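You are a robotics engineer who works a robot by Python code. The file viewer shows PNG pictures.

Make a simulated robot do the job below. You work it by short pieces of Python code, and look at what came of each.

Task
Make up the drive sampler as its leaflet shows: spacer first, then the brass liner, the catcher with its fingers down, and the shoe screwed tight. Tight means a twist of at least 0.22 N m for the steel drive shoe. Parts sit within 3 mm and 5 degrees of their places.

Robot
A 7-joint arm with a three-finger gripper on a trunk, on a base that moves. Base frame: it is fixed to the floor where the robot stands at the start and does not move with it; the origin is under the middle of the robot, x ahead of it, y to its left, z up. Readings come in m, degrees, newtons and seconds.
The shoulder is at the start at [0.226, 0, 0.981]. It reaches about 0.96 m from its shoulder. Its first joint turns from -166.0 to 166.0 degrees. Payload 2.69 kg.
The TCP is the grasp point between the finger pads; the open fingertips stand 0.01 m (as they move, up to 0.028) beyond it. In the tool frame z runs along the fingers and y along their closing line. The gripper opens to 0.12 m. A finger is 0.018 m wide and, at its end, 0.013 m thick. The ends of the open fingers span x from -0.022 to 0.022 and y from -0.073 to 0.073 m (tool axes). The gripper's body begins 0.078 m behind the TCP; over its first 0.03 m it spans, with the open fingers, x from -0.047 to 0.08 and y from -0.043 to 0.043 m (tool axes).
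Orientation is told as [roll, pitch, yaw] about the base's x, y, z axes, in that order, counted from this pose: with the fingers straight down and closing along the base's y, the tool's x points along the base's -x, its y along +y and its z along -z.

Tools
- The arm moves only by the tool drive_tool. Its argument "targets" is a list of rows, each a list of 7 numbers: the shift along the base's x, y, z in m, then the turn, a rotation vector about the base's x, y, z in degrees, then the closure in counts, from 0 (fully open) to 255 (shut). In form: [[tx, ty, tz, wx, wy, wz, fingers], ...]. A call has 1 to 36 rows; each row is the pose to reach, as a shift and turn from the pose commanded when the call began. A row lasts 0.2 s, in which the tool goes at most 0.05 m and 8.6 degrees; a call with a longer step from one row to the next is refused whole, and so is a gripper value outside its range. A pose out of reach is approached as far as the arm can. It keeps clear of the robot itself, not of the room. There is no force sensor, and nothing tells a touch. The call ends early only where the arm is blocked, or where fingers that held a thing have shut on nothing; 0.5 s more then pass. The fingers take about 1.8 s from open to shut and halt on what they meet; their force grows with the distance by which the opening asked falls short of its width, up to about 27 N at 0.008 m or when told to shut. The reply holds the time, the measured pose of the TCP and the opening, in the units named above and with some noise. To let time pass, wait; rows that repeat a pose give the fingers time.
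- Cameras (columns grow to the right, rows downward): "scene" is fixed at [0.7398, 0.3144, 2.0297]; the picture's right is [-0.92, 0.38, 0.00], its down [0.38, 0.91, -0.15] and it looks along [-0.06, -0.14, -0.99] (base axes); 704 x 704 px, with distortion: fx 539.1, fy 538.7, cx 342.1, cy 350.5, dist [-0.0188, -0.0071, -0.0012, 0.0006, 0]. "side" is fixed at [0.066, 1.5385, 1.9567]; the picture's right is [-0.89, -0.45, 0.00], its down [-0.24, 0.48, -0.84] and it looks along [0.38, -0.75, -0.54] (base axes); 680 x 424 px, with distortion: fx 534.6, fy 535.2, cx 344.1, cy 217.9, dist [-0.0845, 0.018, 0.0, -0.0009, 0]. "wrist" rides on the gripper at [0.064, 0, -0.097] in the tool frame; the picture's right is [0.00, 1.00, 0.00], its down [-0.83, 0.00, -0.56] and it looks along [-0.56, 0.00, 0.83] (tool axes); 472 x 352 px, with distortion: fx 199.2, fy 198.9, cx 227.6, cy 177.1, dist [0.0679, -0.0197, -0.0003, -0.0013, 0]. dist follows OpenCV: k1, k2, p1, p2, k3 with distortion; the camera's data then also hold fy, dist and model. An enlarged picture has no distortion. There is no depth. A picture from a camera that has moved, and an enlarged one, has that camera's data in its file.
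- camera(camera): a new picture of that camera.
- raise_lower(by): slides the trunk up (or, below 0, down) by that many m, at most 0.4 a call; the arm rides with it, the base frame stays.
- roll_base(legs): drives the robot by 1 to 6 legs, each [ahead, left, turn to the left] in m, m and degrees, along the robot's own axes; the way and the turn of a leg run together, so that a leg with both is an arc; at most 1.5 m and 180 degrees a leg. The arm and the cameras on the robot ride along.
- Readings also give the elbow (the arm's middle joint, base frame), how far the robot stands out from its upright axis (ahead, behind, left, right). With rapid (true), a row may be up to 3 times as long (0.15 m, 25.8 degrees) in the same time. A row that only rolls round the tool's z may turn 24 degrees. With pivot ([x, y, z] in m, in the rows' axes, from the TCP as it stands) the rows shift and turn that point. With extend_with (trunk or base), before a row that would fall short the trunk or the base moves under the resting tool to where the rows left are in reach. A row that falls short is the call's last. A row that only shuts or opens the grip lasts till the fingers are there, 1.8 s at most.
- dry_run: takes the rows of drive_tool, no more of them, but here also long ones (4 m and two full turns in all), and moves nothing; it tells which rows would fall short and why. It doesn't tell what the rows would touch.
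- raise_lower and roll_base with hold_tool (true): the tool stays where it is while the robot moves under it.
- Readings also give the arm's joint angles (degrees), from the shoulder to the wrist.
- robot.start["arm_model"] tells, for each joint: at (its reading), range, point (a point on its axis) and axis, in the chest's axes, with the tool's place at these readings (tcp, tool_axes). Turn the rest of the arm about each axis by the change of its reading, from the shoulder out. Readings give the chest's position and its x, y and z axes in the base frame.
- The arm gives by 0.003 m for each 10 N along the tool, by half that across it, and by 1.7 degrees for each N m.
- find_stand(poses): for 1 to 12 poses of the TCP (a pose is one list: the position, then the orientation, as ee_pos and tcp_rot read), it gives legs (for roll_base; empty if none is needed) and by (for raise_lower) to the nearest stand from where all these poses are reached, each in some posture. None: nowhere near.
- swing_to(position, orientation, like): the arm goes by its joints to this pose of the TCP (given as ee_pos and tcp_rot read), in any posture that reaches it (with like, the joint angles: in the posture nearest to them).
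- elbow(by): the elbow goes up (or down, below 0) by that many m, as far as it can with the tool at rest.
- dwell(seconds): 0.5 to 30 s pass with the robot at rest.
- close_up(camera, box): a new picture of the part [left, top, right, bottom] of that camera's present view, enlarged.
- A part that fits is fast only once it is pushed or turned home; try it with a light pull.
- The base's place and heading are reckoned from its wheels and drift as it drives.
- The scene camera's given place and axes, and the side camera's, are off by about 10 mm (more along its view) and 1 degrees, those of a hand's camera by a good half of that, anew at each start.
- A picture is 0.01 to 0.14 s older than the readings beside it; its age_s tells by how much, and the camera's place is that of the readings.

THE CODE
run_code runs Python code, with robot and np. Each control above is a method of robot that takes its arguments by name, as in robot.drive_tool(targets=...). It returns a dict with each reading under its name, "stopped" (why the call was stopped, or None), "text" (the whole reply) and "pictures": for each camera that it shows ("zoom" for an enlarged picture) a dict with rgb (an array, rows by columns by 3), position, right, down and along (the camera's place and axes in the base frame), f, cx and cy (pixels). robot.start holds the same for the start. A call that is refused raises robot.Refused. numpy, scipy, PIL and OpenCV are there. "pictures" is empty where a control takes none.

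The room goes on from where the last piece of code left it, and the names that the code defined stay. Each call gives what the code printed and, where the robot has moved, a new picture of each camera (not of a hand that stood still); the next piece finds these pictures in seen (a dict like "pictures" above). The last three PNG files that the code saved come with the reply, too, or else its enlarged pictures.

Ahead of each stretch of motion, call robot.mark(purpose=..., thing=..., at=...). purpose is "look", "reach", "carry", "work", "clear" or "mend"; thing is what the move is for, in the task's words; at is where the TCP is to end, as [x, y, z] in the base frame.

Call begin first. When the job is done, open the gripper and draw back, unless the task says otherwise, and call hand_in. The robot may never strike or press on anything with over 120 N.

Request:
begin()

```text
The code runs in /workdir/runs/start0.
time_s: 0.0
ee_pos: [0.3414, -0.2937, 1.0]
tcp_rot: [0.0, 0.1, 0.0]
grip_width: 0.1201
joint angles: [7.3, 100.0, 51.0, 123.1, 57.7, 115.2, 38.8]
elbow: [0.5688, -0.0702, 1.0652]
trunk travel left (down, up): [-0.558, 0.055]
robot x, y, heading: [-0.0001, 0.0024, -0.1]
stands out: [0.639, 0.306, 0.306, 0.375]
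chest position: [0.1261, 0.001, 0.981]
chest axes: [[1.0, 0.0, 0.0], [0.0, 1.0, 0.0], [0.0, 0.0, 1.0]]
at 0 s; pictures: scene, wrist, side
```

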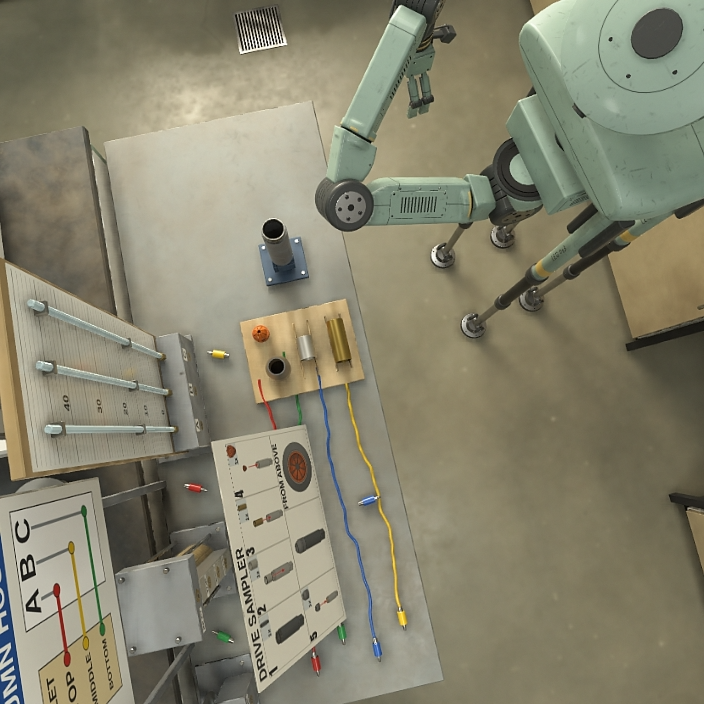

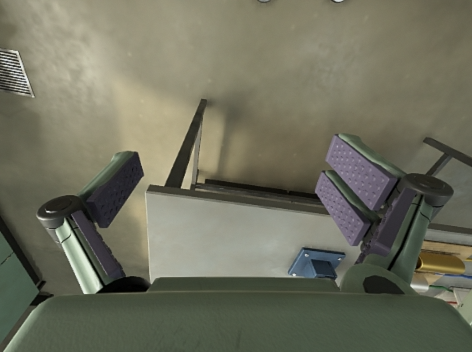

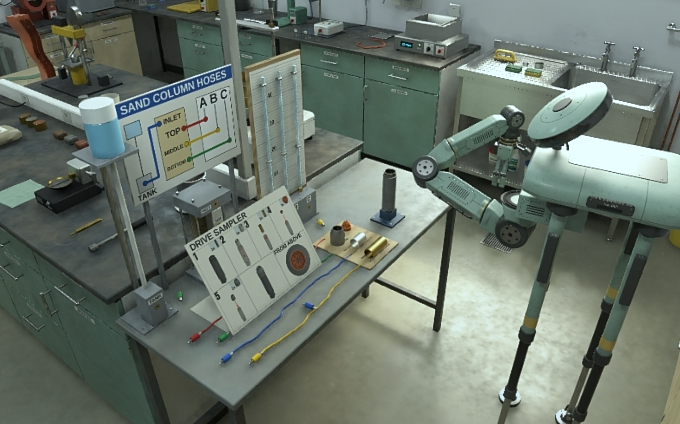

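```python
from PIL import Image
import json
def save(p,name): Image.fromarray(np.asarray(p['rgb']).astype('uint8')).save(name)
def cu(cam,box,name):
    r=robot.close_up(camera=cam,box=box); p=r['pictures']['zoom']; save(p,name); return p
p1=cu('side',[175,175,335,345],'a.png')
p2=cu('scene',[190,415,370,700],'b.png')
p3=cu('scene',[230,285,370,415],'c.png')
print({k:(v if k!='rgb' else v.shape) for k,v in p3.items()})
print(robot.start.keys()); print(robot.start['arm_model'])
```

```text
{'position': array([0.7398, 0.3144, 2.0297]), 'right': array([-0.9244,  0.3815,  0.    ]), 'down': array([ 0.3771,  0.9139, -0.1499]), 'along': array([-0.0572, -0.1386, -0.9887]), 'f': 2707.6, 'cx': 563.8, 'cy': 354.1, 'age_s': 0.033, 'rgb': (704, 704, 3)}
dict_keys(['stopped', 'text', 'time_s', 'ee_pos', 'tcp_rot', 'grip_width', 'joint angles', 'elbow', 'trunk travel left (down, up)', 'robot x, y, heading', 'stands out', 'chest position', 'chest axes', 'pictures', 'arm_model'])
{'at': [7.25, 99.97, 50.98, 123.05, 57.73, 115.16, 38.8], 'range': [[-164.0, 164.0], [-66.0, 124.0], [-147.0, 147.0], [2.0, 147.0], [-164.0, 164.0], [-115.0, 115.0], [-172.0, 172.0]], 'point': [[0.1, 0.0, 0.1], [0.1, 0.0, 0.0], [0.2055, -0.0134, 0.0187], [0.4445, -0.0715, 0.0842], [0.3881, -0.155, 0.1502], [0.2153, -0.2937, 0.2544], [0.2153, -0.2937, 0.1844]], 'axis': [[0.0, 0.0, -1.0], [-0.1262, -0.992, 0.0], [0.977, -0.1243, 0.1731], [0.0539, -0.6416, -0.7652], [-0.7057, -0.5666, 0.4254], [0.6261, -0.7797, 0.0001], [-0.0001, -0.0002, -1.0]], 'slides': [False, False, False, False, False, False, False], 'tcp': [0.2153, -0.2937, 0.019], 'tool_axes': [[-1.0, 0.0006, 0.0001], [0.0006, 1.0, -0.0002], [-0.0001, -0.0002, -1.0]]}
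at 0 s; pictures: a.png, b.png, c.png
```

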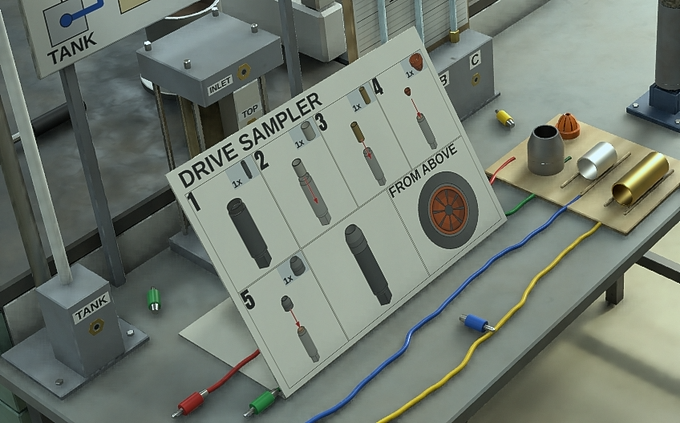

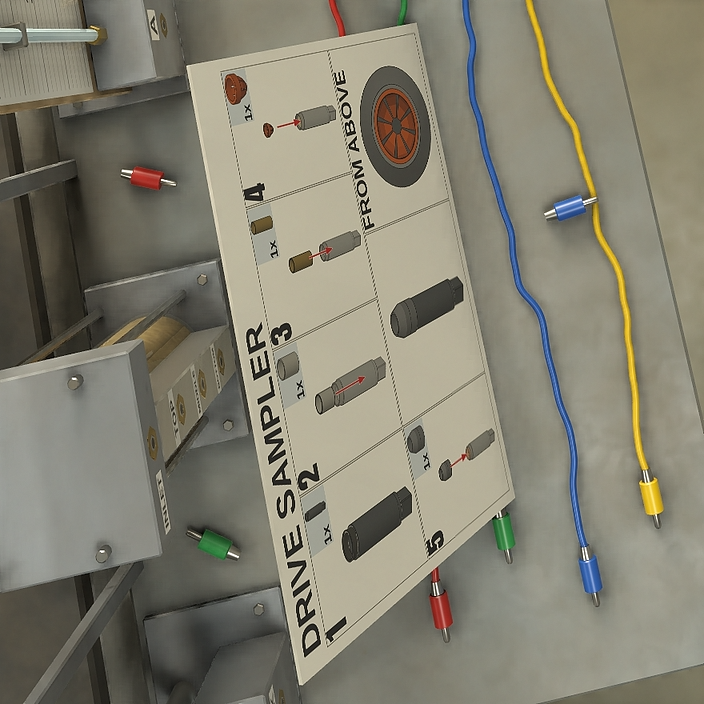

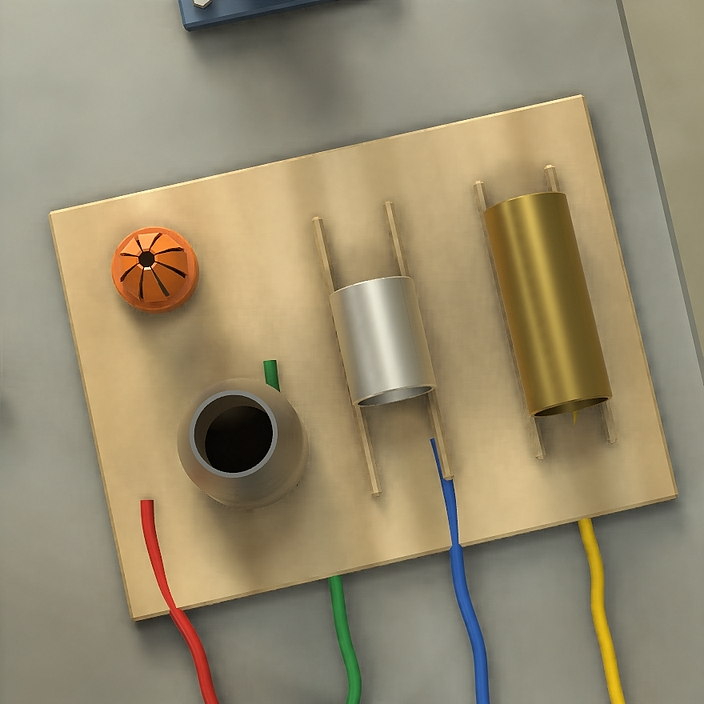

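```python
p1=cu('side',[310,205,410,275],'a.png')
p2=cu('side',[345,160,445,230],'b.png')
p3=cu('scene',[235,205,325,295],'c.png')
for p in (p1,p2,p3): print({k:(v if k!='rgb' else v.shape) for k,v in p.items()})
S_tray,S_bar,T_bar=p1,p2,p3
```

```text
{'position': array([0.066 , 1.5385, 1.9567]), 'right': array([-0.8931, -0.4498,  0.    ]), 'down': array([-0.2417,  0.4799, -0.8434]), 'along': array([ 0.3793, -0.7533, -0.5373]), 'f': 3233.0, 'cx': 243.1, 'cy': 77.8, 'age_s': 0.021, 'rgb': (423, 680, 3)}
{'position': array([0.066 , 1.5385, 1.9567]), 'right': array([-0.8931, -0.4498,  0.    ]), 'down': array([-0.2417,  0.4799, -0.8434]), 'along': array([ 0.3793, -0.7533, -0.5373]), 'f': 3225.0, 'cx': 31.7, 'cy': 350.4, 'age_s': 0.021, 'rgb': (423, 680, 3)}
{'position': array([0.7398, 0.3144, 2.0297]), 'right': array([-0.9244,  0.3815,  0.    ]), 'down': array([ 0.3771,  0.9139, -0.1499]), 'along': array([-0.0572, -0.1386, -0.9887]), 'f': 4205.6, 'cx': 837.3, 'cy': 1137.2, 'age_s': 0.033, 'rgb': (704, 704, 3)}
at 0 s; pictures: a.png, b.png, c.png
```

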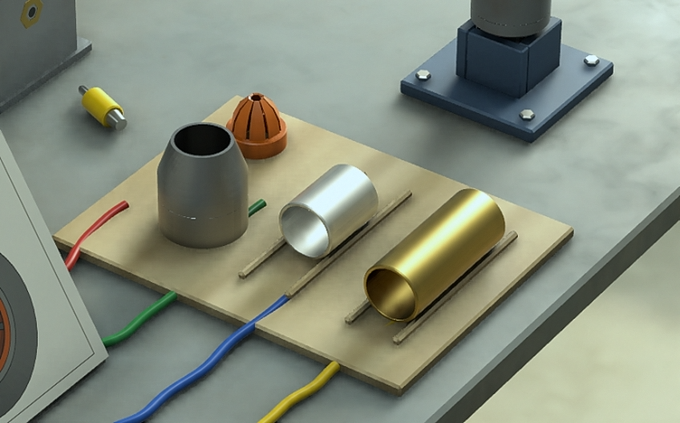

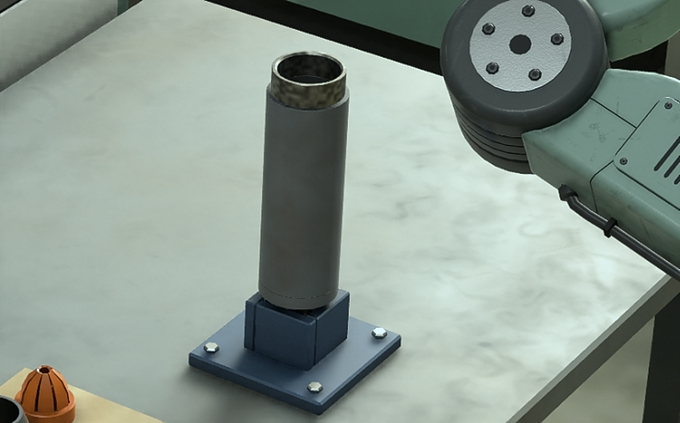

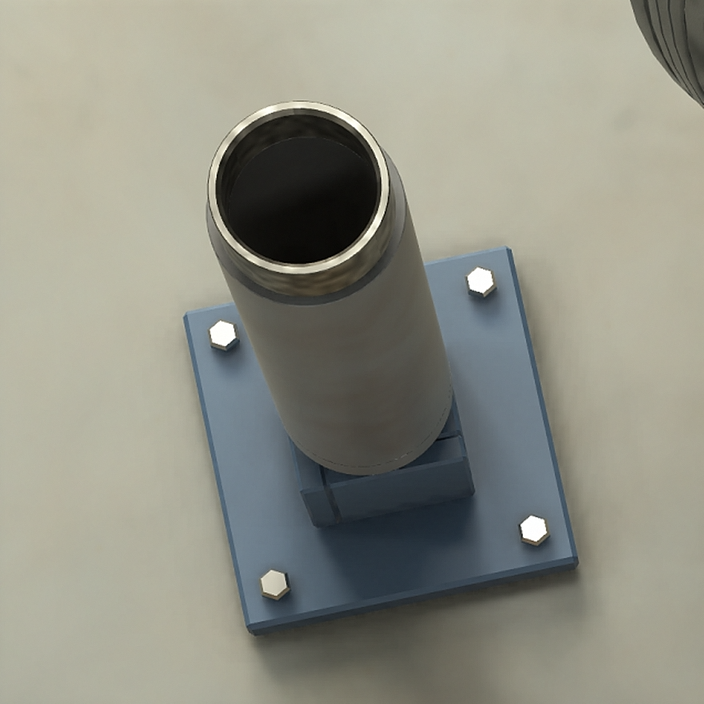

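```python
cu('side',[235,185,315,245],'a.png')
cu('side',[195,255,290,335],'b.png')
p=cu('scene',[210,425,320,535],'c.png')
Image.open('c.png').rotate(-100,expand=False).save('c.png')
```

```text
at 0 s; pictures: a.png, b.png, c.png
```

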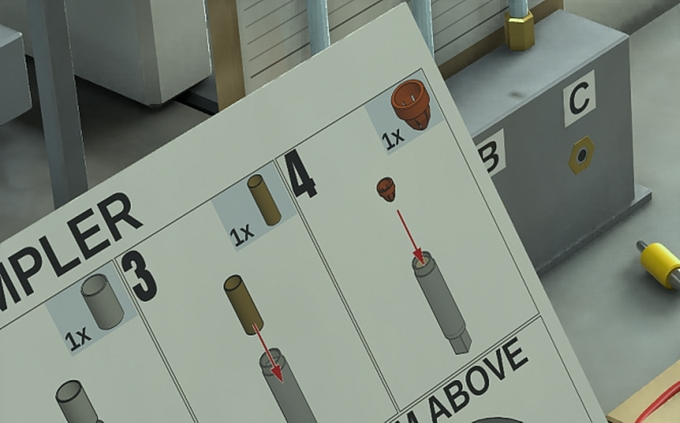

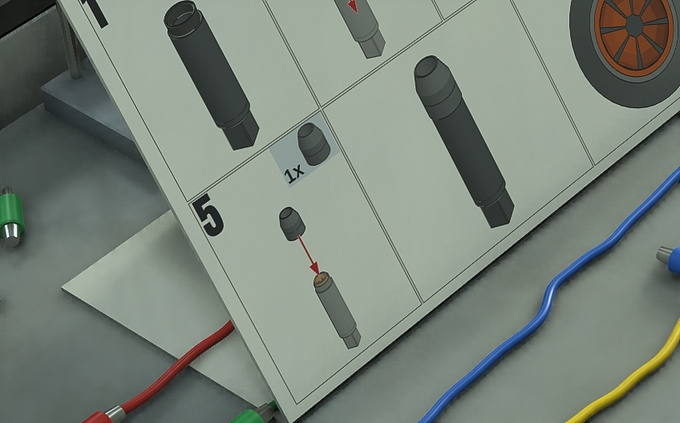

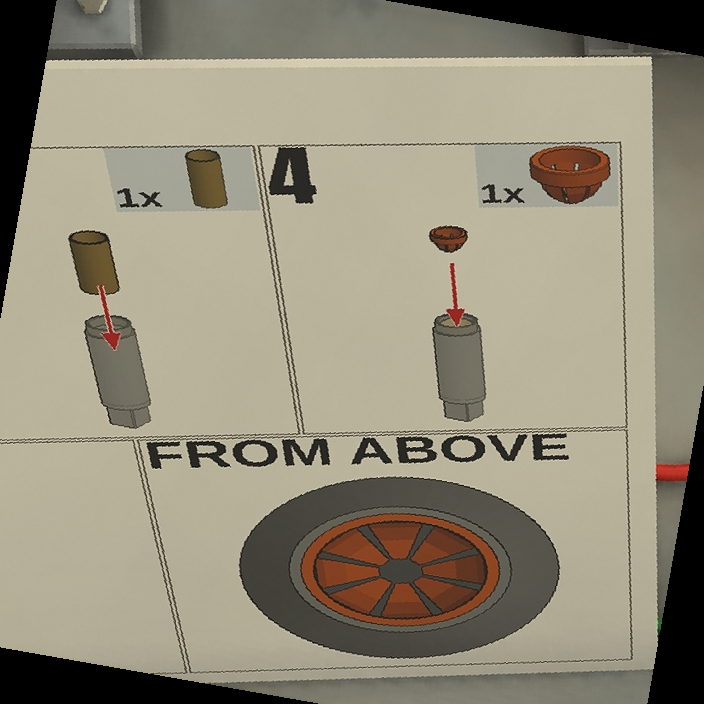

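```python
np.set_printoptions(precision=4,suppress=True,linewidth=150)
def ray(p,u,v):
    d=np.array(p['along'])+np.array(p['right'])*(u-p['cx'])/p['f']+np.array(p['down'])*(v-p['cy'])/p.get('fy',p['f'])
    return np.array(p['position']),d/np.linalg.norm(d)
def tri(rays):
    A=np.zeros((3,3));b=np.zeros(3)
    for o,d in rays:
        M=np.eye(3)-np.outer(d,d);A+=M;b+=M@o
    x=np.linalg.solve(A,b)
    return x,[np.linalg.norm(np.cross(x-o,d)) for o,d in rays]
def atz(p,u,v,z):
    o,d=ray(p,u,v); return o+d*(z-o[2])/d[2]
def proj(p,X):
    X=np.atleast_2d(X)-np.array(p['position']); z=X@np.array(p['along'])
    return np.c_[p['cx']+p['f']*(X@np.array(p['right']))/z,p['cy']+p['f']*(X@np.array(p['down']))/z]
T_tray=cu('scene',[230,285,370,415],'c.png')
pts={
'bar_top':((T_bar,299,187),(S_bar,309,69)),
'bolt_tl':((T_bar,222,333),None),
'bolt_tr':((T_bar,481,281),(S_bar,379,332)),
'bolt_br':((T_bar,533,528),(S_bar,315,386)),
'bolt_bl':((T_bar,274,583),(S_bar,211,347)),
'tray_tl':((T_tray,49,213),(S_tray,237,96)),
'tray_tr':((T_tray,583,95),(S_tray,573,227)),
'tray_br':((T_tray,677,494),(S_tray,401,388)),
'tray_bl':((T_tray,133,619),(S_tray,52,238)),
'catch_top':((T_tray,147,259),(S_tray,257,97)),
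'shoe_top':((T_tray,233,434),(S_tray,202,139)),
'spacer_end':((T_tray,396,396),(S_tray,305,231)),
'liner_end':((T_tray,571,407),(S_tray,390,294)),
}
for k,(a,b) in pts.items():
    if b: print(k,*tri([ray(*a),ray(*b)]))
print(robot.start['pictures']['wrist'].keys())
print({k:(v if k!='rgb' else v.shape) for k,v in robot.start['pictures']['wrist'].items()})
W0=cu('wrist',[270,215,370,290],'a.png')
W0b=cu('wrist',[390,230,472,300],'b.png')
```

```text
bar_top [ 0.7083 -0.0963  1.0441] [np.float64(0.007581909707771915), np.float64(0.007581909707771606)]
bolt_tr [ 0.6642 -0.13    0.8482] [np.float64(0.00794061191881261), np.float64(0.007940611918812486)]
bolt_br [ 0.6777 -0.055   0.8466] [np.float64(0.00803857730197951), np.float64(0.00803857730197938)]
bolt_bl [ 0.7541 -0.0678  0.8471] [np.float64(0.007218988702873678), np.float64(0.007218988702873861)]
tray_tl [ 0.8539 -0.0027  0.8399] [np.float64(0.006712916615282468), np.float64(0.006712916615282542)]
tray_tr [0.6101 0.0371 0.8388] [np.float64(0.008608740829741455), np.float64(0.008608740829741713)]
tray_br [0.6405 0.2198 0.8344] [np.float64(0.008700901106819155), np.float64(0.008700901106818948)]
tray_bl [0.885  0.1807 0.8359] [np.float64(0.006400615091092334), np.float64(0.0064006150910920195)]
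catch_top [0.818  0.0416 0.8751] [np.float64(0.007047984698899649), np.float64(0.0070479846988994775)]
shoe_top [0.8097 0.131  0.8997] [np.float64(0.007004582681958691), np.float64(0.00700458268195841)]
spacer_end [0.7401 0.1356 0.8578] [np.float64(0.007621902755628579), np.float64(0.0076219027556287955)]
liner_end [0.6706 0.1688 0.8563] [np.float64(0.008243576118329949), np.float64(0.008243576118330195)]
dict_keys(['position', 'right', 'down', 'along', 'f', 'cx', 'cy', 'fy', 'dist', 'model', 'age_s', 'rgb'])
{'position': array([ 0.2778, -0.2926,  1.0972]), 'right': array([-0.003 ,  1.    , -0.0013]), 'down': array([0.8321, 0.0032, 0.5546]), 'along': array([ 0.5546,  0.0006, -0.8321]), 'f': 199.2, 'cx': 227.6, 'cy': 177.1, 'fy': 198.9, 'dist': array([ 0.0679, -0.0197, -0.0003, -0.0013,  0.    ]), 'model': 'radial', 'age_s': 0.014, 'rgb': (352, 472, 3)}
at 0 s; pictures: c.png, a.png, b.png
```

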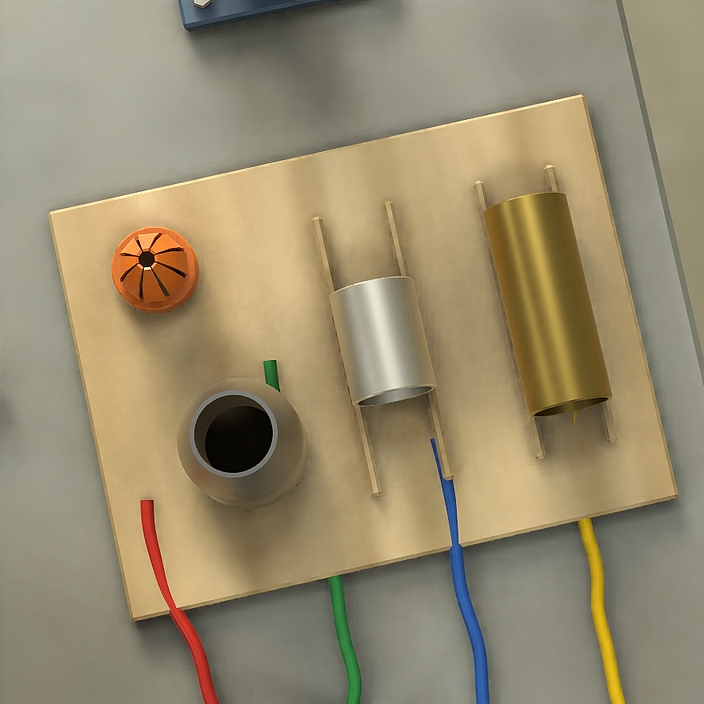

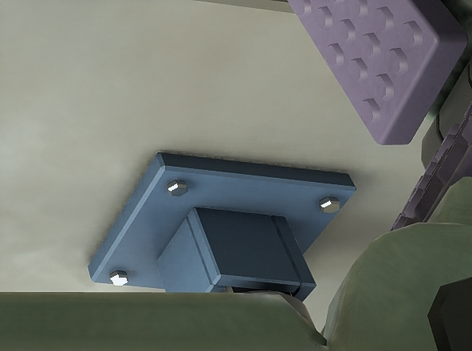

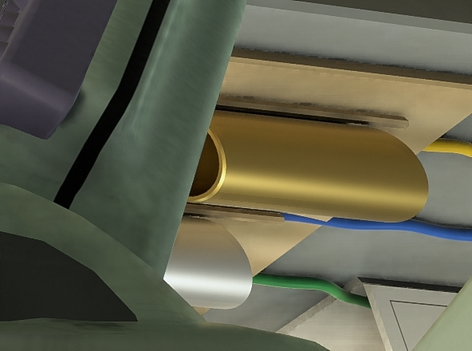

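```python
G1=cu('scene',[385,10,475,125],'a.png')
G2=cu('side',[475,115,545,190],'b.png')
G3=cu('wrist',[290,110,460,300],'c.png')
```

```text
at 0 s; pictures: a.png, b.png, c.png
```

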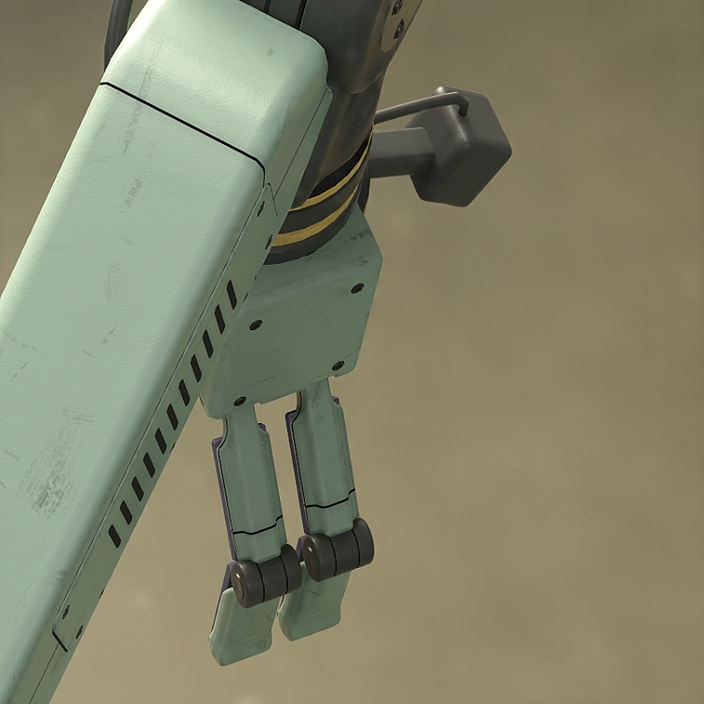

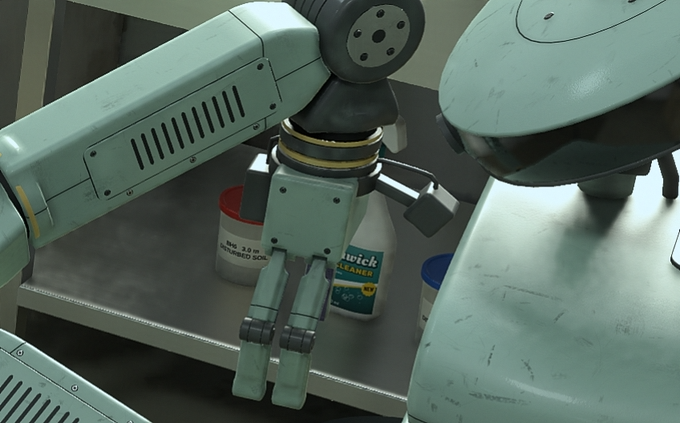

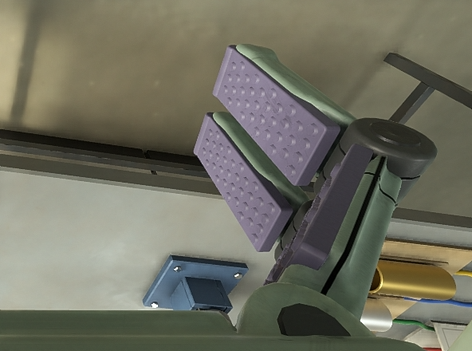

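```python
C1=cu('side',[332,216,360,234],'a.png')
C2=cu('scene',[246,318,276,348],'b.png')
B1=cu('scene',[258,213,290,245],'c.png')
for p in (C1,C2,B1): print(p['f'],p['cx'],p['cy'])
```

```text
7886.6 311.7 107.0
8113.0 1573.0 614.9
8113.0 1377.8 2182.9
at 0 s; pictures: a.png, b.png, c.png
```

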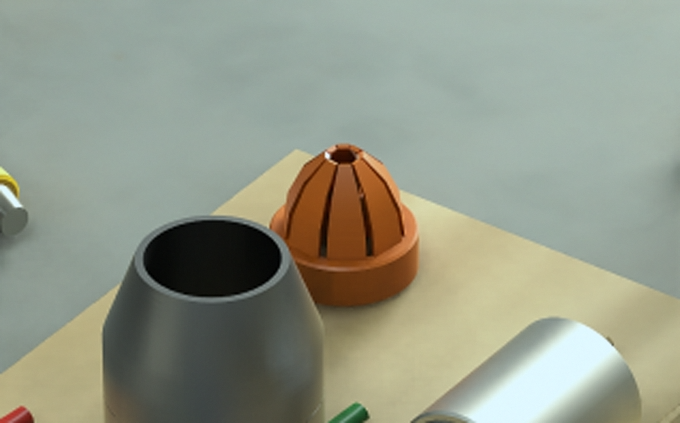

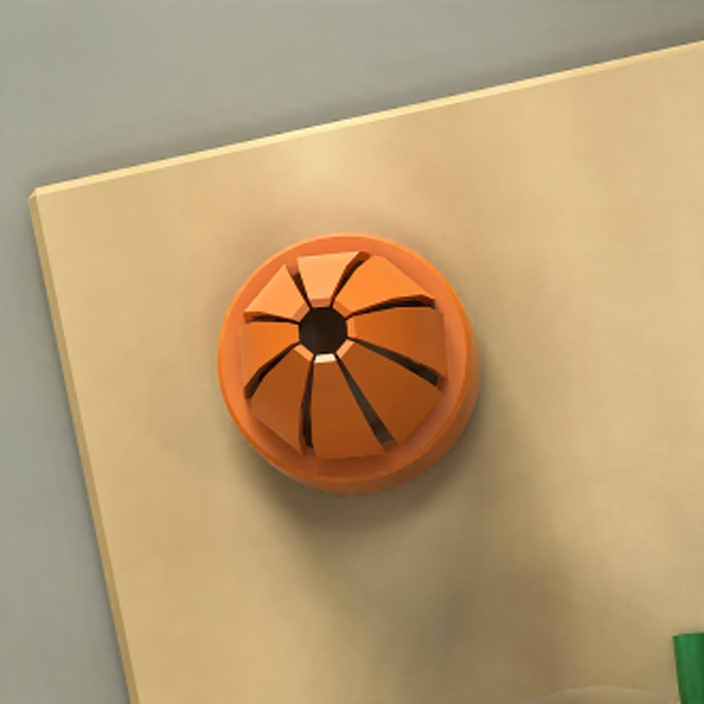

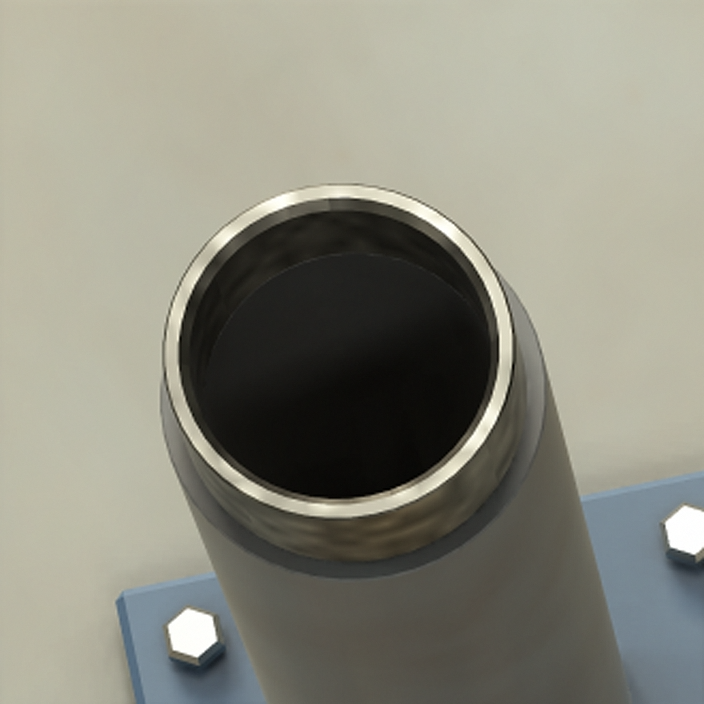

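```python
from scipy.spatial.transform import Rotation as Rot, Slerp
from scipy.optimize import least_squares
import cv2
AM=robot.start['arm_model']
Q0=np.array(AM['at']);RNG=np.array(AM['range']);JP=np.array(AM['point']);JA=np.array(AM['axis']);JA=JA/np.linalg.norm(JA,axis=1)[:,None]
R0=np.diag([-1.,1,-1])
def rv(v): return Rot.from_rotvec(np.radians(v)).as_matrix()
def rpy2R(r): return Rot.from_euler('xyz',r,degrees=True).as_matrix()@R0
def R2rpy(R): return Rot.from_matrix(R@R0.T).as_euler('xyz',degrees=True)
def fk(q,chest):
    R=np.eye(3);t=np.zeros(3);P=[]
    for i in range(7):
        P.append(R@JP[i]+t+chest)
        Ri=rv(JA[i]*(q[i]-Q0[i])); t=R@(JP[i]-Ri@JP[i])+t; R=R@Ri
    return R@np.array(AM['tcp'])+t+chest,R@np.array(AM['tool_axes']).T,np.array(P)
def ik(p,R,q0,chest,w=1e-4):
    def f(q):
        a,B,_=fk(q,chest)
        return np.r_[a-p,0.2*Rot.from_matrix(B@R.T).as_rotvec(),w*np.radians(q-q0)*10]
    s=least_squares(f,np.clip(q0,RNG[:,0]+.01,RNG[:,1]-.01),bounds=(RNG[:,0],RNG[:,1]))
    return s.x,np.linalg.norm(s.fun[:6])
CH=np.array(robot.start['chest position'])
def toolR(yaw,tilt):
    # yaw about base z from the default pose; tilt>0 swings the fingers toward the camera side (camera goes up)
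    return rv([0,0,yaw])@R0@rv([0,tilt,0])
print(toolR(80.6,90))
print(fk(np.array([0,90,0,0,0,0,0.]),CH)[:2])
Pc=np.array(robot.start['ee_pos']);Rc=R0.copy()
def row(p,R,g,P=None,RR=None):
    P=Pc if P is None else P; RR=Rc if RR is None else RR
    return [*(np.array(p)-P).tolist(),*np.degrees(Rot.from_matrix(R@RR.T).as_rotvec()).tolist(),g]
seq=[([0.5,-0.02,1.03],toolR(40,0)),([0.736,0.11,0.96],toolR(80.6,0)),([0.736,0.11,0.87],toolR(80.6,0)),([0.736,0.08,1.05],toolR(80.6,30)),([0.708,-0.096,1.12],toolR(80.6,90)),([0.708,-0.096,1.08],toolR(80.6,90)),([0.708,-0.096,1.08],toolR(130,90)),([0.708,-0.096,1.08],toolR(160,90))]
q=Q0
for p,R in seq:
    q,e=ik(np.array(p),R,q,CH); print(q.round(0),round(e,4),fk(q,CH)[2][3])
r=robot.dry_run(targets=[row(p,R,0) for p,R in seq]); print(r['text'])
```

```text
[[-0.     -0.9866 -0.1633]
 [-0.      0.1633 -0.9866]
 [ 1.      0.     -0.    ]]
(array([1.1816, 0.001 , 0.9811]), array([[ 0.0001,  0.    ,  1.    ],
       [-0.0001,  1.    , -0.    ],
       [-1.    , -0.0001,  0.0001]]))
[-60. 104.  45. 125.  49. 115.  60.] 0.0 [0.4178 0.2868 1.0924]
[-57. 102.  70.  89.  78. 110.  64.] 0.0 [0.4424 0.2779 1.0672]
[-60.  95.  76.  96.  84. 103.  62.] 0.0 [0.4361 0.2931 1.0195]
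[-54. 100.  58.  71.  58. 113.  64.] 0.0 [0.4587 0.2668 1.0591]
[-48.  73.  48.  91.  34.  75.  48.] 0.0 [0.4818 0.2431 0.8978]
[-49.  69.  50.  93.  36.  76.  51.] 0.0 [0.4715 0.2428 0.8706]
[-54.  52.  42. 132. 105.  58.  -4.] 0.0 [0.4205 0.2282 0.7773]
[-42.  52.  44. 146. 154.  81. -33.] 0.0 [0.4643 0.1829 0.7783]
every row is in reach
at 0 s; pictures: scene, wrist, side
```

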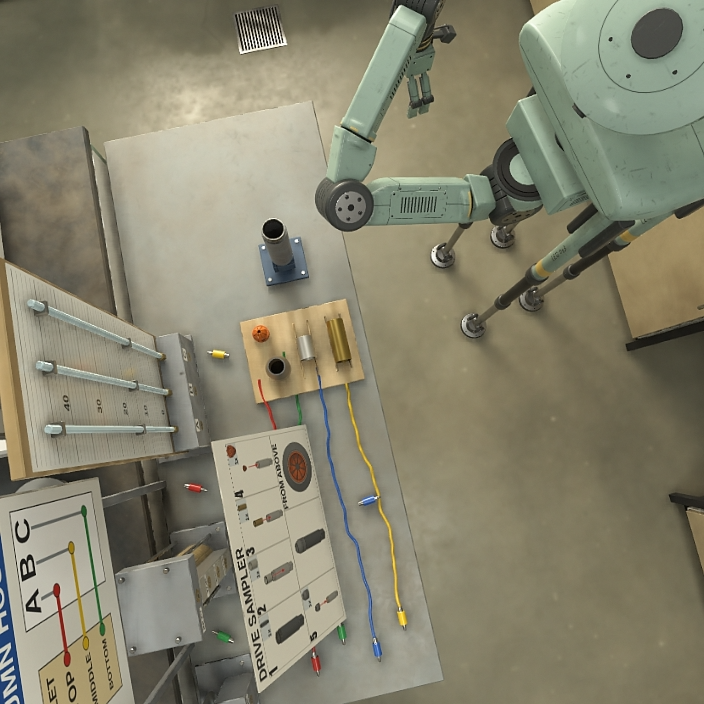

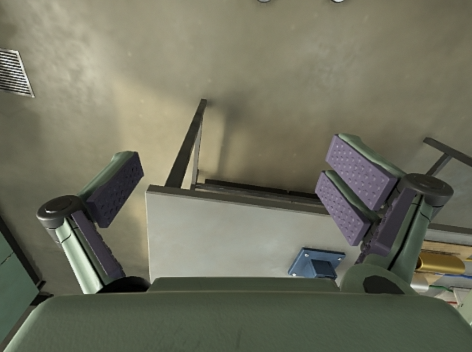

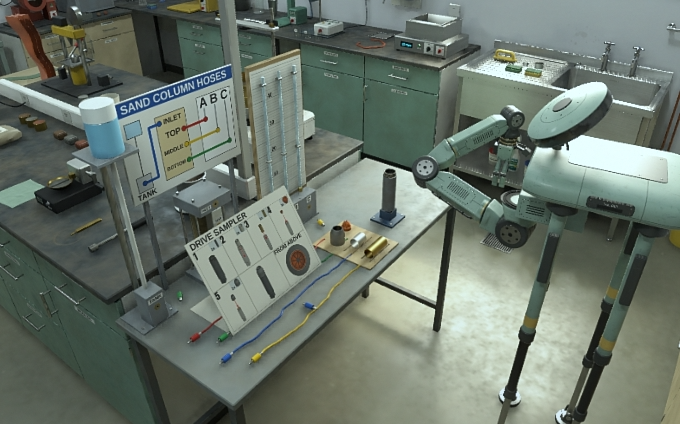

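```python
def und(p,u,v):
    if 'dist' not in p: return u,v
    K=np.array([[p['f'],0,p['cx']],[0,p.get('fy',p['f']),p['cy']],[0,0,1]])
    a=cv2.undistortPointsIter(np.array([[[u,v]]],float),K,np.array(p['dist']),None,K,(cv2.TERM_CRITERIA_COUNT|cv2.TERM_CRITERIA_EPS,50,1e-9))[0,0]; return a[0],a[1]
def ray(p,u,v):
    u,v=und(p,u,v)
    d=np.array(p['along'])+np.array(p['right'])*(u-p['cx'])/p['f']+np.array(p['down'])*(v-p['cy'])/p.get('fy',p['f'])
    return np.array(p['position']),d/np.linalg.norm(d)
def proj(p,X):
    X=np.atleast_2d(X)-np.array(p['position']); z=X@np.array(p['along'])
    x=(X@np.array(p['right']))/z;y=(X@np.array(p['down']))/z
    if 'dist' in p:
        k1,k2,p1,p2,k3=p['dist'];r2=x*x+y*y;s=1+k1*r2+k2*r2**2+k3*r2**3
        x,y=x*s+2*p1*x*y+p2*(r2+2*x*x),y*s+p1*(r2+2*y*y)+2*p2*x*y
    return np.c_[p['cx']+p['f']*x,p['cy']+p.get('fy',p['f'])*y]
SC,SD,WR=[robot.start['pictures'][k] for k in('scene','side','wrist')]
for k,a,b in [('leaf_TR',(211,441),(284,185)),('leaf_TL',(259,692),(185,245)),('leaf_BR',(305,425),(321,263)),('leaf_BL',(345,622),(233,335)),('table_nl',(442,680),(232,408))]:
    print(k,*tri([ray(SC,*a),ray(SD,*b)]))
print(atz(SC,312,101,0.83))
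SB1=cu('side',[375,163,405,185],'x.png')
T_sp=cu('scene',[280,310,360,380],'x.png'); T_sh=cu('scene',[255,348,300,392],'x.png'); S_sh=cu('side',[322,218,355,250],'x.png'); S_sp=cu('side',[345,228,392,262],'x.png')
WF1=cu('wrist',[310,125,410,250],'a.png')
WF2=cu('wrist',[70,145,170,230],'b.png')
WF3=cu('side',[322,218,355,250],'c.png')
for p in (WF1,WF2,WF3): print({k:(v if k!='rgb' else v.shape) for k,v in p.items()})
```

```text
leaf_TR [0.9488 0.2406 1.0955] [np.float64(0.0049926064738726895), np.float64(0.004992606473872768)]
leaf_TL [1.0217 0.649  1.0876] [np.float64(0.004283313642079514), np.float64(0.004283313642079727)]
leaf_BR [0.8032 0.2659 0.8375] [np.float64(0.006660879905680116), np.float64(0.006660879905680086)]
leaf_BL [0.8767 0.6781 0.8286] [np.float64(0.01028705184932662), np.float64(0.010287051849326776)]
table_nl [0.7363 0.8753 0.8014] [np.float64(0.008354374190198695), np.float64(0.008354374190198778)]
[ 0.5043 -0.4486  0.83  ]
{'position': array([ 0.2778, -0.2926,  1.0972]), 'right': array([-0.003 ,  1.    , -0.0013]), 'down': array([0.8321, 0.0032, 0.5546]), 'along': array([ 0.5546,  0.0006, -0.8321]), 'f': 566.9, 'cx': -129.5, 'cy': 146.4, 'age_s': 0.014, 'rgb': (351, 472, 3)}
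{'position': array([ 0.2778, -0.2926,  1.0972]), 'right': array([-0.003 ,  1.    , -0.0013]), 'down': array([0.8321, 0.0032, 0.5546]), 'along': array([ 0.5546,  0.0006, -0.8321]), 'f': 829.0, 'cx': 671.0, 'cy': 132.5, 'age_s': 0.014, 'rgb': (351, 472, 3)}
{'position': array([0.066 , 1.5385, 1.9567]), 'right': array([-0.8931, -0.4498,  0.    ]), 'down': array([-0.2417,  0.4799, -0.8434]), 'along': array([ 0.3793, -0.7533, -0.5373]), 'f': 7072.2, 'cx': 414.1, 'cy': -1.2, 'age_s': 0.021, 'rgb': (423, 680, 3)}
at 0 s; pictures: a.png, b.png, c.png
```

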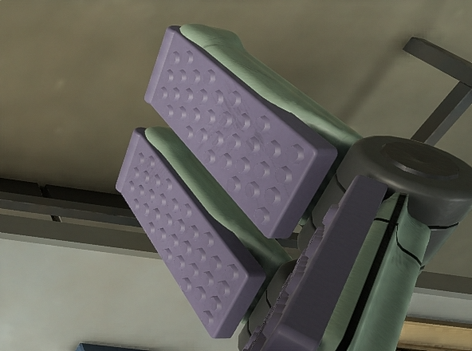

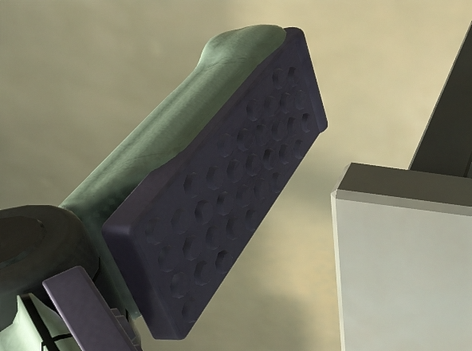

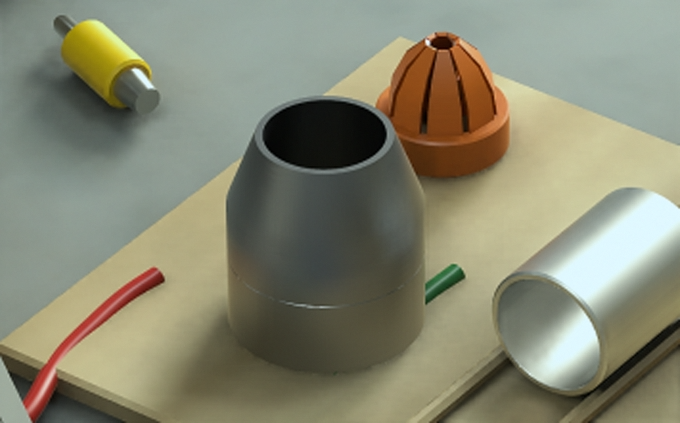

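```python
WC=np.array([0.064,0,-0.097]); 
Rw=np.array([WR['right'],WR['down'],WR['along']]).T
Rt=rpy2R(robot.start['tcp_rot'])
print(Rt.T@Rw, Rt.T@(WR['position']-robot.start['ee_pos']))
ang=np.arctan2(0.5560,0.8312)
RWT=np.array([[0,1,0],[-np.cos(ang),0,-np.sin(ang)],[-np.sin(ang),0,np.cos(ang)]]).T
def tray_(p,u,v):
    u,v=und(p,u,v);return RWT@np.array([(u-p['cx'])/p['f'],(v-p['cy'])/p.get('fy',p['f']),1])
for n,p,u,v,y in [('A tip+',WF1,169,28,.06),('A tip-',WF1,146,99,.06),('A base+',WF1,318,151,.06),('A base-',WF1,270,238,.06),('B tip+',WF1,138,129,.06),('B tip-',WF1,116,189,.06),('B base+',WF1,250,277,.06),('B base-',WF1,214,338,.06),('T tip+',WF2,302,29,-.06),('T tip-',WF2,327,126,-.06),('T base+',WF2,128,236,-.06),('T base-',WF2,183,338,-.06)]:
    d=tray_(p,u,v); print(n,WC+d*(y-WC[1])/d[1])
```

```text
[[ 0.003  -0.8311 -0.5561]
 [ 1.      0.0032  0.0006]
 [ 0.0013 -0.5561  0.8311]] [ 0.0638  0.0011 -0.0971]
A tip+ [0.0204 0.06   0.0109]
A tip- [0.0039 0.06   0.0114]
A base+ [ 0.0212  0.06   -0.0342]
A base- [ 0.0052  0.06   -0.0339]
B tip+ [-0.0035  0.06    0.0109]
B tip- [-0.0217  0.06    0.0124]
B base+ [-0.003  0.06  -0.034]
B base- [-0.0189  0.06   -0.0333]
T tip+ [ 0.003  -0.06    0.0244]
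T tip- [-0.0155 -0.06    0.0238]
T base+ [ 0.0036 -0.06   -0.0272]
T base- [-0.0137 -0.06   -0.0263]
at 0 s; pictures: none, as the robot has not moved
```

```python
FO=[(WF1,169,28,.022,.06,0),(WF1,146,99,.004,.06,0),(WF1,318,151,.022,.06,1),(WF1,270,238,.004,.06,1),(WF1,138,129,-.004,.06,0),(WF1,116,189,-.022,.06,0),(WF1,250,277,-.004,.06,1),(WF1,214,338,-.022,.06,1),(WF2,302,29,.009,-.06,0),(WF2,327,126,-.009,-.06,0),(WF2,128,236,.009,-.06,1),(WF2,183,338,-.009,-.06,1)]
def fres(m,L,sh):
    out=[]
    for i,(p,u,v,x,y,b) in enumerate(FO):
        X=np.array([x+(-1 if i%2==0 else 1)*sh[b],y,0.01-L*b])
        c=(RWT@rv(m[3:6])).T@(X-WC-m[:3])
        out+= [c[0]/c[2]-(u-p['cx'])/p['f'],c[1]/c[2]-(v-p['cy'])/p['f']]
    return np.array(out)
s=least_squares(lambda x:np.r_[fres(x,x[6],x[7:9])/0.004,x[:3]/0.004,x[3:6]/0.4],np.r_[np.zeros(6),0.046,0,0])
print(s.x,s.fun.round(1)); print(np.sqrt(np.diag(np.linalg.inv(s.jac.T@s.jac))))
M0=s.x.copy()
def wcam(p,m):
    Rn=np.array([p['right'],p['down'],p['along']]).T; Rt=Rn@RWT.T
    q=dict(p);R=Rn@rv(m[3:6]);q['position']=np.array(p['position'])+Rt@m[:3];q['right'],q['down'],q['along']=R.T;return q
w=wcam(W0,M0)
for k,uv in [('bolt_tr',(176,189)),('bolt_br',(329,206)),('bolt_tl',(119,279))]:
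    print(k,*tri([ray(*pts[k][0]),ray(w,*uv)]))
```

```text
[ 0.0017 -0.004  -0.0071  0.3526  0.3513 -0.3681  0.0471  0.0003  0.0008] [ 0.7 -1.6  0.7 -0.8 -0.9 -0.2  0.1 -0.6 -0.2  0.   1.4 -0.6 -1.1  1.   0.   1.9 -0.9  0.1 -0.8 -0.2  1.5 -0.7 -0.2  1.3  0.4 -1.  -1.8  0.9  0.9
 -0.9]
[0.0004 0.0007 0.0006 0.2652 0.2915 0.1181 0.0004 0.0002 0.0002]
bolt_tr [ 0.6657 -0.1256  0.8294] [np.float64(0.008128416211958898), np.float64(0.008128416211958851)]
bolt_br [ 0.6788 -0.0495  0.8289] [np.float64(0.00846218809286255), np.float64(0.008462188092862543)]
bolt_tl [ 0.7426 -0.1385  0.8286] [np.float64(0.009544303745075056), np.float64(0.009544303745074941)]
at 0 s; pictures: none, as the robot has not moved
```

```python
from scipy.interpolate import CubicSpline, PchipInterpolator
from scipy.spatial.transform import RotationSpline
Gc=0; LOG=[]; LAST=robot.start
def plan(wps,v=0.045,w=7.5,nmin=2,ease=True):
    P=[Pc]+[np.array(a[0],float) for a in wps];Rs=[Rc]+[a[1] for a in wps];G=[Gc]+[a[2] for a in wps]
    d=[max(np.linalg.norm(P[i+1]-P[i])/v,np.degrees(Rot.from_matrix(Rs[i+1]@Rs[i].T).magnitude())/w,abs(G[i+1]-G[i])/28,1e-3) for i in range(len(wps))]
    s=np.r_[0,np.cumsum(d)]
    fp=PchipInterpolator(s,np.array(P));fr=Slerp(s,Rot.from_matrix(np.array(Rs)))
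    n=max(nmin,int(np.ceil(s[-1])))
    while True:
        k=np.arange(n)+0.5; sp=np.minimum(1,np.minimum(k,n-k)/2.0) if ease else np.ones(n)
        u=np.clip(np.cumsum(sp)/sp.sum()*s[-1],0,s[-1])
        pp=fp(np.r_[0,u]);rr=fr(np.r_[0,u])
        if np.linalg.norm(np.diff(pp,axis=0),axis=1).max()<=v*1.05 and np.degrees((rr[1:]*rr[:-1].inv()).magnitude()).max()<=w*1.05: break
        n+=1
    return [(pp[i+1],rr[i+1].as_matrix(),int(round(np.interp(u[i],s,G)))) for i in range(n)]
def show(r):
    print('t',r['time_s'],'pos',r['ee_pos'],'rot',r['tcp_rot'],'w',r['grip_width'],'stopped',r['stopped']);print(' q',r['joint angles'],'elbow',r['elbow'],'chest',r['chest position'])
def run(path,**kw):
    global Pc,Rc,Gc,LAST
    for i in range(0,len(path),36):
        ch=path[i:i+36]
        r=robot.drive_tool(targets=[row(*a) for a in ch],**kw); LAST=r
        Pc,Rc,Gc=np.array(ch[-1][0]),ch[-1][1],ch[-1][2]
        LOG.append((Pc,Rc,Gc,r)); show(r)
        print(' err mm',(np.array(r['ee_pos'])-Pc)*1000,'deg',np.degrees(Rot.from_matrix(rpy2R(r['tcp_rot'])@Rc.T).as_rotvec()).round(2))
        if r['stopped']: print(r['text']); break
    return r
def dry(path):
    st=max(1,int(np.ceil(len(path)/35))); pa=path[st-1::st]+[path[-1]]
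    t=robot.dry_run(targets=[row(*a) for a in pa])['text']; print(len(path),t); return 'every row is in reach' in t
YAW=80.6
path=plan([([0.52,-0.02,1.0],toolR(45,0),60),([0.728,0.095,0.96],toolR(YAW,0),112)])
if dry(path):
    robot.mark(purpose='reach',thing='spacer',at=[0.733,0.097,0.87])
    r=run(path); print(r['text'])
```

```text
15 every row is in reach
t 3.5 pos [0.7281, 0.0955, 0.9591] rot [0.1, 0.0, 80.3] w 0.0686 stopped None
 q [-59.2, 107.6, 75.0, 91.2, 71.5, 104.0, 63.1] elbow [0.4287, 0.2758, 1.098] chest [0.1255, 0.0003, 0.9801]
 err mm [ 0.1  0.5 -0.9] deg [ 0.02  0.1  -0.3 ]
time_s: 3.5
ee_pos: [0.7281, 0.0955, 0.9591]
tcp_rot: [0.1, 0.0, 80.3]
grip_width: 0.0686
joint angles: [-59.2, 107.6, 75.0, 91.2, 71.5, 104.0, 63.1]
elbow: [0.4287, 0.2758, 1.098]
joints allow a turn about the tool's z of: [110.0, -240.0]
trunk travel left (down, up): [-0.558, 0.055]
robot x, y, heading: [-0.0001, 0.0024, -0.1]
stands out: [0.783, 0.306, 0.345, 0.306]
chest position: [0.1255, 0.0003, 0.9801]
chest axes: [[1.0, 0.0, 0.0], [0.0, 1.0, 0.0], [0.0, 0.0, 1.0]]
at 4 s; pictures: scene, wrist, side
```

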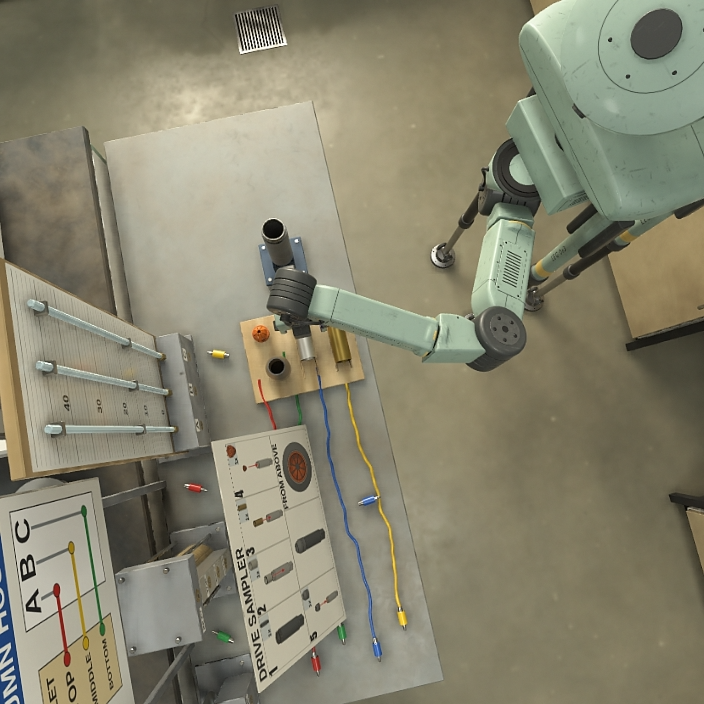

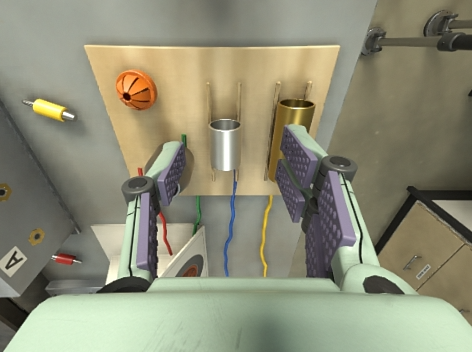

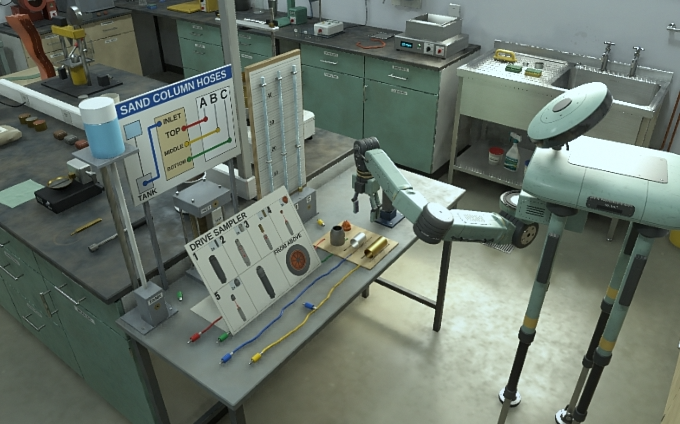

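```python
def meanpose(n=20):
    ps=[];Rs=[]
    for i in range(n):
        p=robot.camera(camera='wrist')['pictures']['wrist']
        Rt=np.array([p['right'],p['down'],p['along']]).T@RWT.T
        ps.append(np.array(p['position'])-Rt@WC);Rs.append(Rt)
    R=Rot.from_matrix(np.array(Rs));Rm=R.mean()
    print('pose',np.mean(ps,0),R2rpy(Rm.as_matrix()),'sd',np.std(ps,0),np.degrees((R*Rm.inv()).as_rotvec()).std(0))
    return np.mean(ps,0),Rm.as_matrix()
r=robot.camera(camera='wrist');print(r['text'])
PO1=meanpose(10)
W1=r['pictures']['wrist']
W1a=cu('wrist',[70,30,220,142],'a.png')
W1b=cu('wrist',[195,35,350,150],'b.png')
S1g=cu('side',[335,170,400,220],'c.png')
```

```text
taken
pose [0.7282 0.0953 0.96  ] [ 0.1082 -0.0406 80.5882] sd [0. 0. 0.] [0. 0. 0.]
at 4 s; pictures: a.png, b.png, c.png
```

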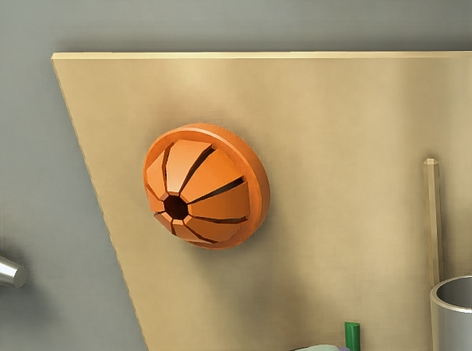

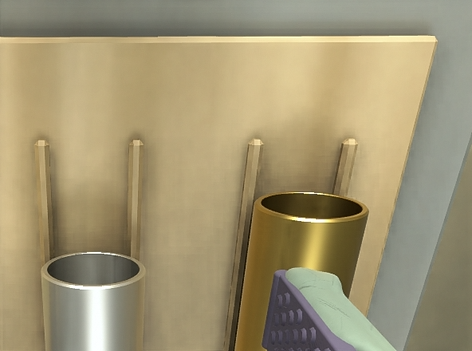

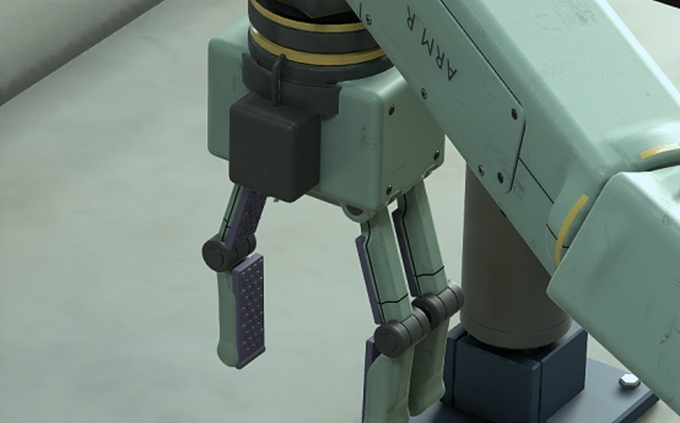

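```python
PO1b=meanpose(1)
W1c=cu('wrist',[175,135,305,232],'b.png')
T1g=cu('scene',[270,295,335,345],'c.png')
OBS=[] # (point, cam, poseidx, pic, u, v)
def add(name,cam,pi,p,u,v): OBS.append([name,cam,pi,p,u,v])
for n,u,v in [('bar_top',299,187),('bolt_tl',222,333),('bolt_tr',481,281),('bolt_br',533,528),('bolt_bl',274,583)]: add(n,'T',None,T_bar,u,v)
for n,u,v in [('bar_top',309,69),('bolt_tr',379,332),('bolt_br',315,386),('bolt_bl',211,347)]: add(n,'S',None,S_bar,u,v)
for n,u,v in [('tray_tl',49,212),('tray_tr',583,95),('tray_br',677,494),('tray_bl',133,619),('catch_top',147,259),('shoe_top',233,434),('r1',317,218),('r2',388,203),('r3',478,183),('r4',550,167),('q1',376,493),('q2',449,477),('q3',541,457),('q4',612,441)]: add(n,'T',None,T_tray,u,v)
for n,u,v in [('tray_tl',237,96),('tray_tr',573,227),('tray_br',401,388),('tray_bl',52,238),('catch_top',257,97),('shoe_top',202,139),('r2',409,192),('r4',514,232),('q1',242,273),('q2',290,292),('q3',348,318),('q4',396,338)]: add(n,'S',None,S_tray,u,v)
for n,u,v in [('bolt_tr',175,189),('bolt_br',328,207),('bolt_tl',119,280)]: add(n,'W',0,W0,u,v)
for n,u,v in [('tray_tl',51,53),('catch_top',176,207)]: add(n,'W',1,W1a,u,v)
for n,u,v in [('tray_tr',437,37),('r1',41,142),('r2',137,142),('r3',255,141),('r4',350,141)]: add(n,'W',1,W1b,u,v)
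for n,u,v in [('g+u',357,288),('g-u',255,325),('g+l',338,365),('g-l',240,401)]: add(n,'T',0,G1,u,v)
for n,u,v in [('g+u',336,200),('g-u',283,190),('g+l',327,251),('g-l',275,241)]: add(n,'S',0,G2,u,v)
for n,u,v in [('g-u',391,110),('g+l',436,155),('g-l',389,190)]: add(n,'S',1,S1g,u,v)
def montage(obs,name,h=14,k=4,nc=9):
    tiles=[]
    for n,c,pi,p,u,v in obs:
        im=np.asarray(p['rgb']).astype('uint8');N=2*h*k
        M=np.array([[k,0,N/2-k*u],[0,k,N/2-k*v]],float);t=cv2.warpAffine(im,M,(N,N),flags=cv2.INTER_CUBIC)
        cv2.circle(t,(N//2,N//2),2,(255,0,255),-1);cv2.putText(t,c+' '+n,(2,12),0,0.4,(0,255,255),1);t[0]=0;t[:,0]=0;tiles.append(t)
    while len(tiles)%nc: tiles.append(tiles[0]*0)
    Image.fromarray(np.vstack([np.hstack(tiles[i:i+nc]) for i in range(0,len(tiles),nc)])).save(name)
montage(OBS,'a.png')
```

```text
pose [0.7282 0.0953 0.96  ] [ 0.1082 -0.0406 80.5882] sd [0. 0. 0.] [0. 0. 0.]
at 4 s; pictures: b.png, c.png, a.png
```

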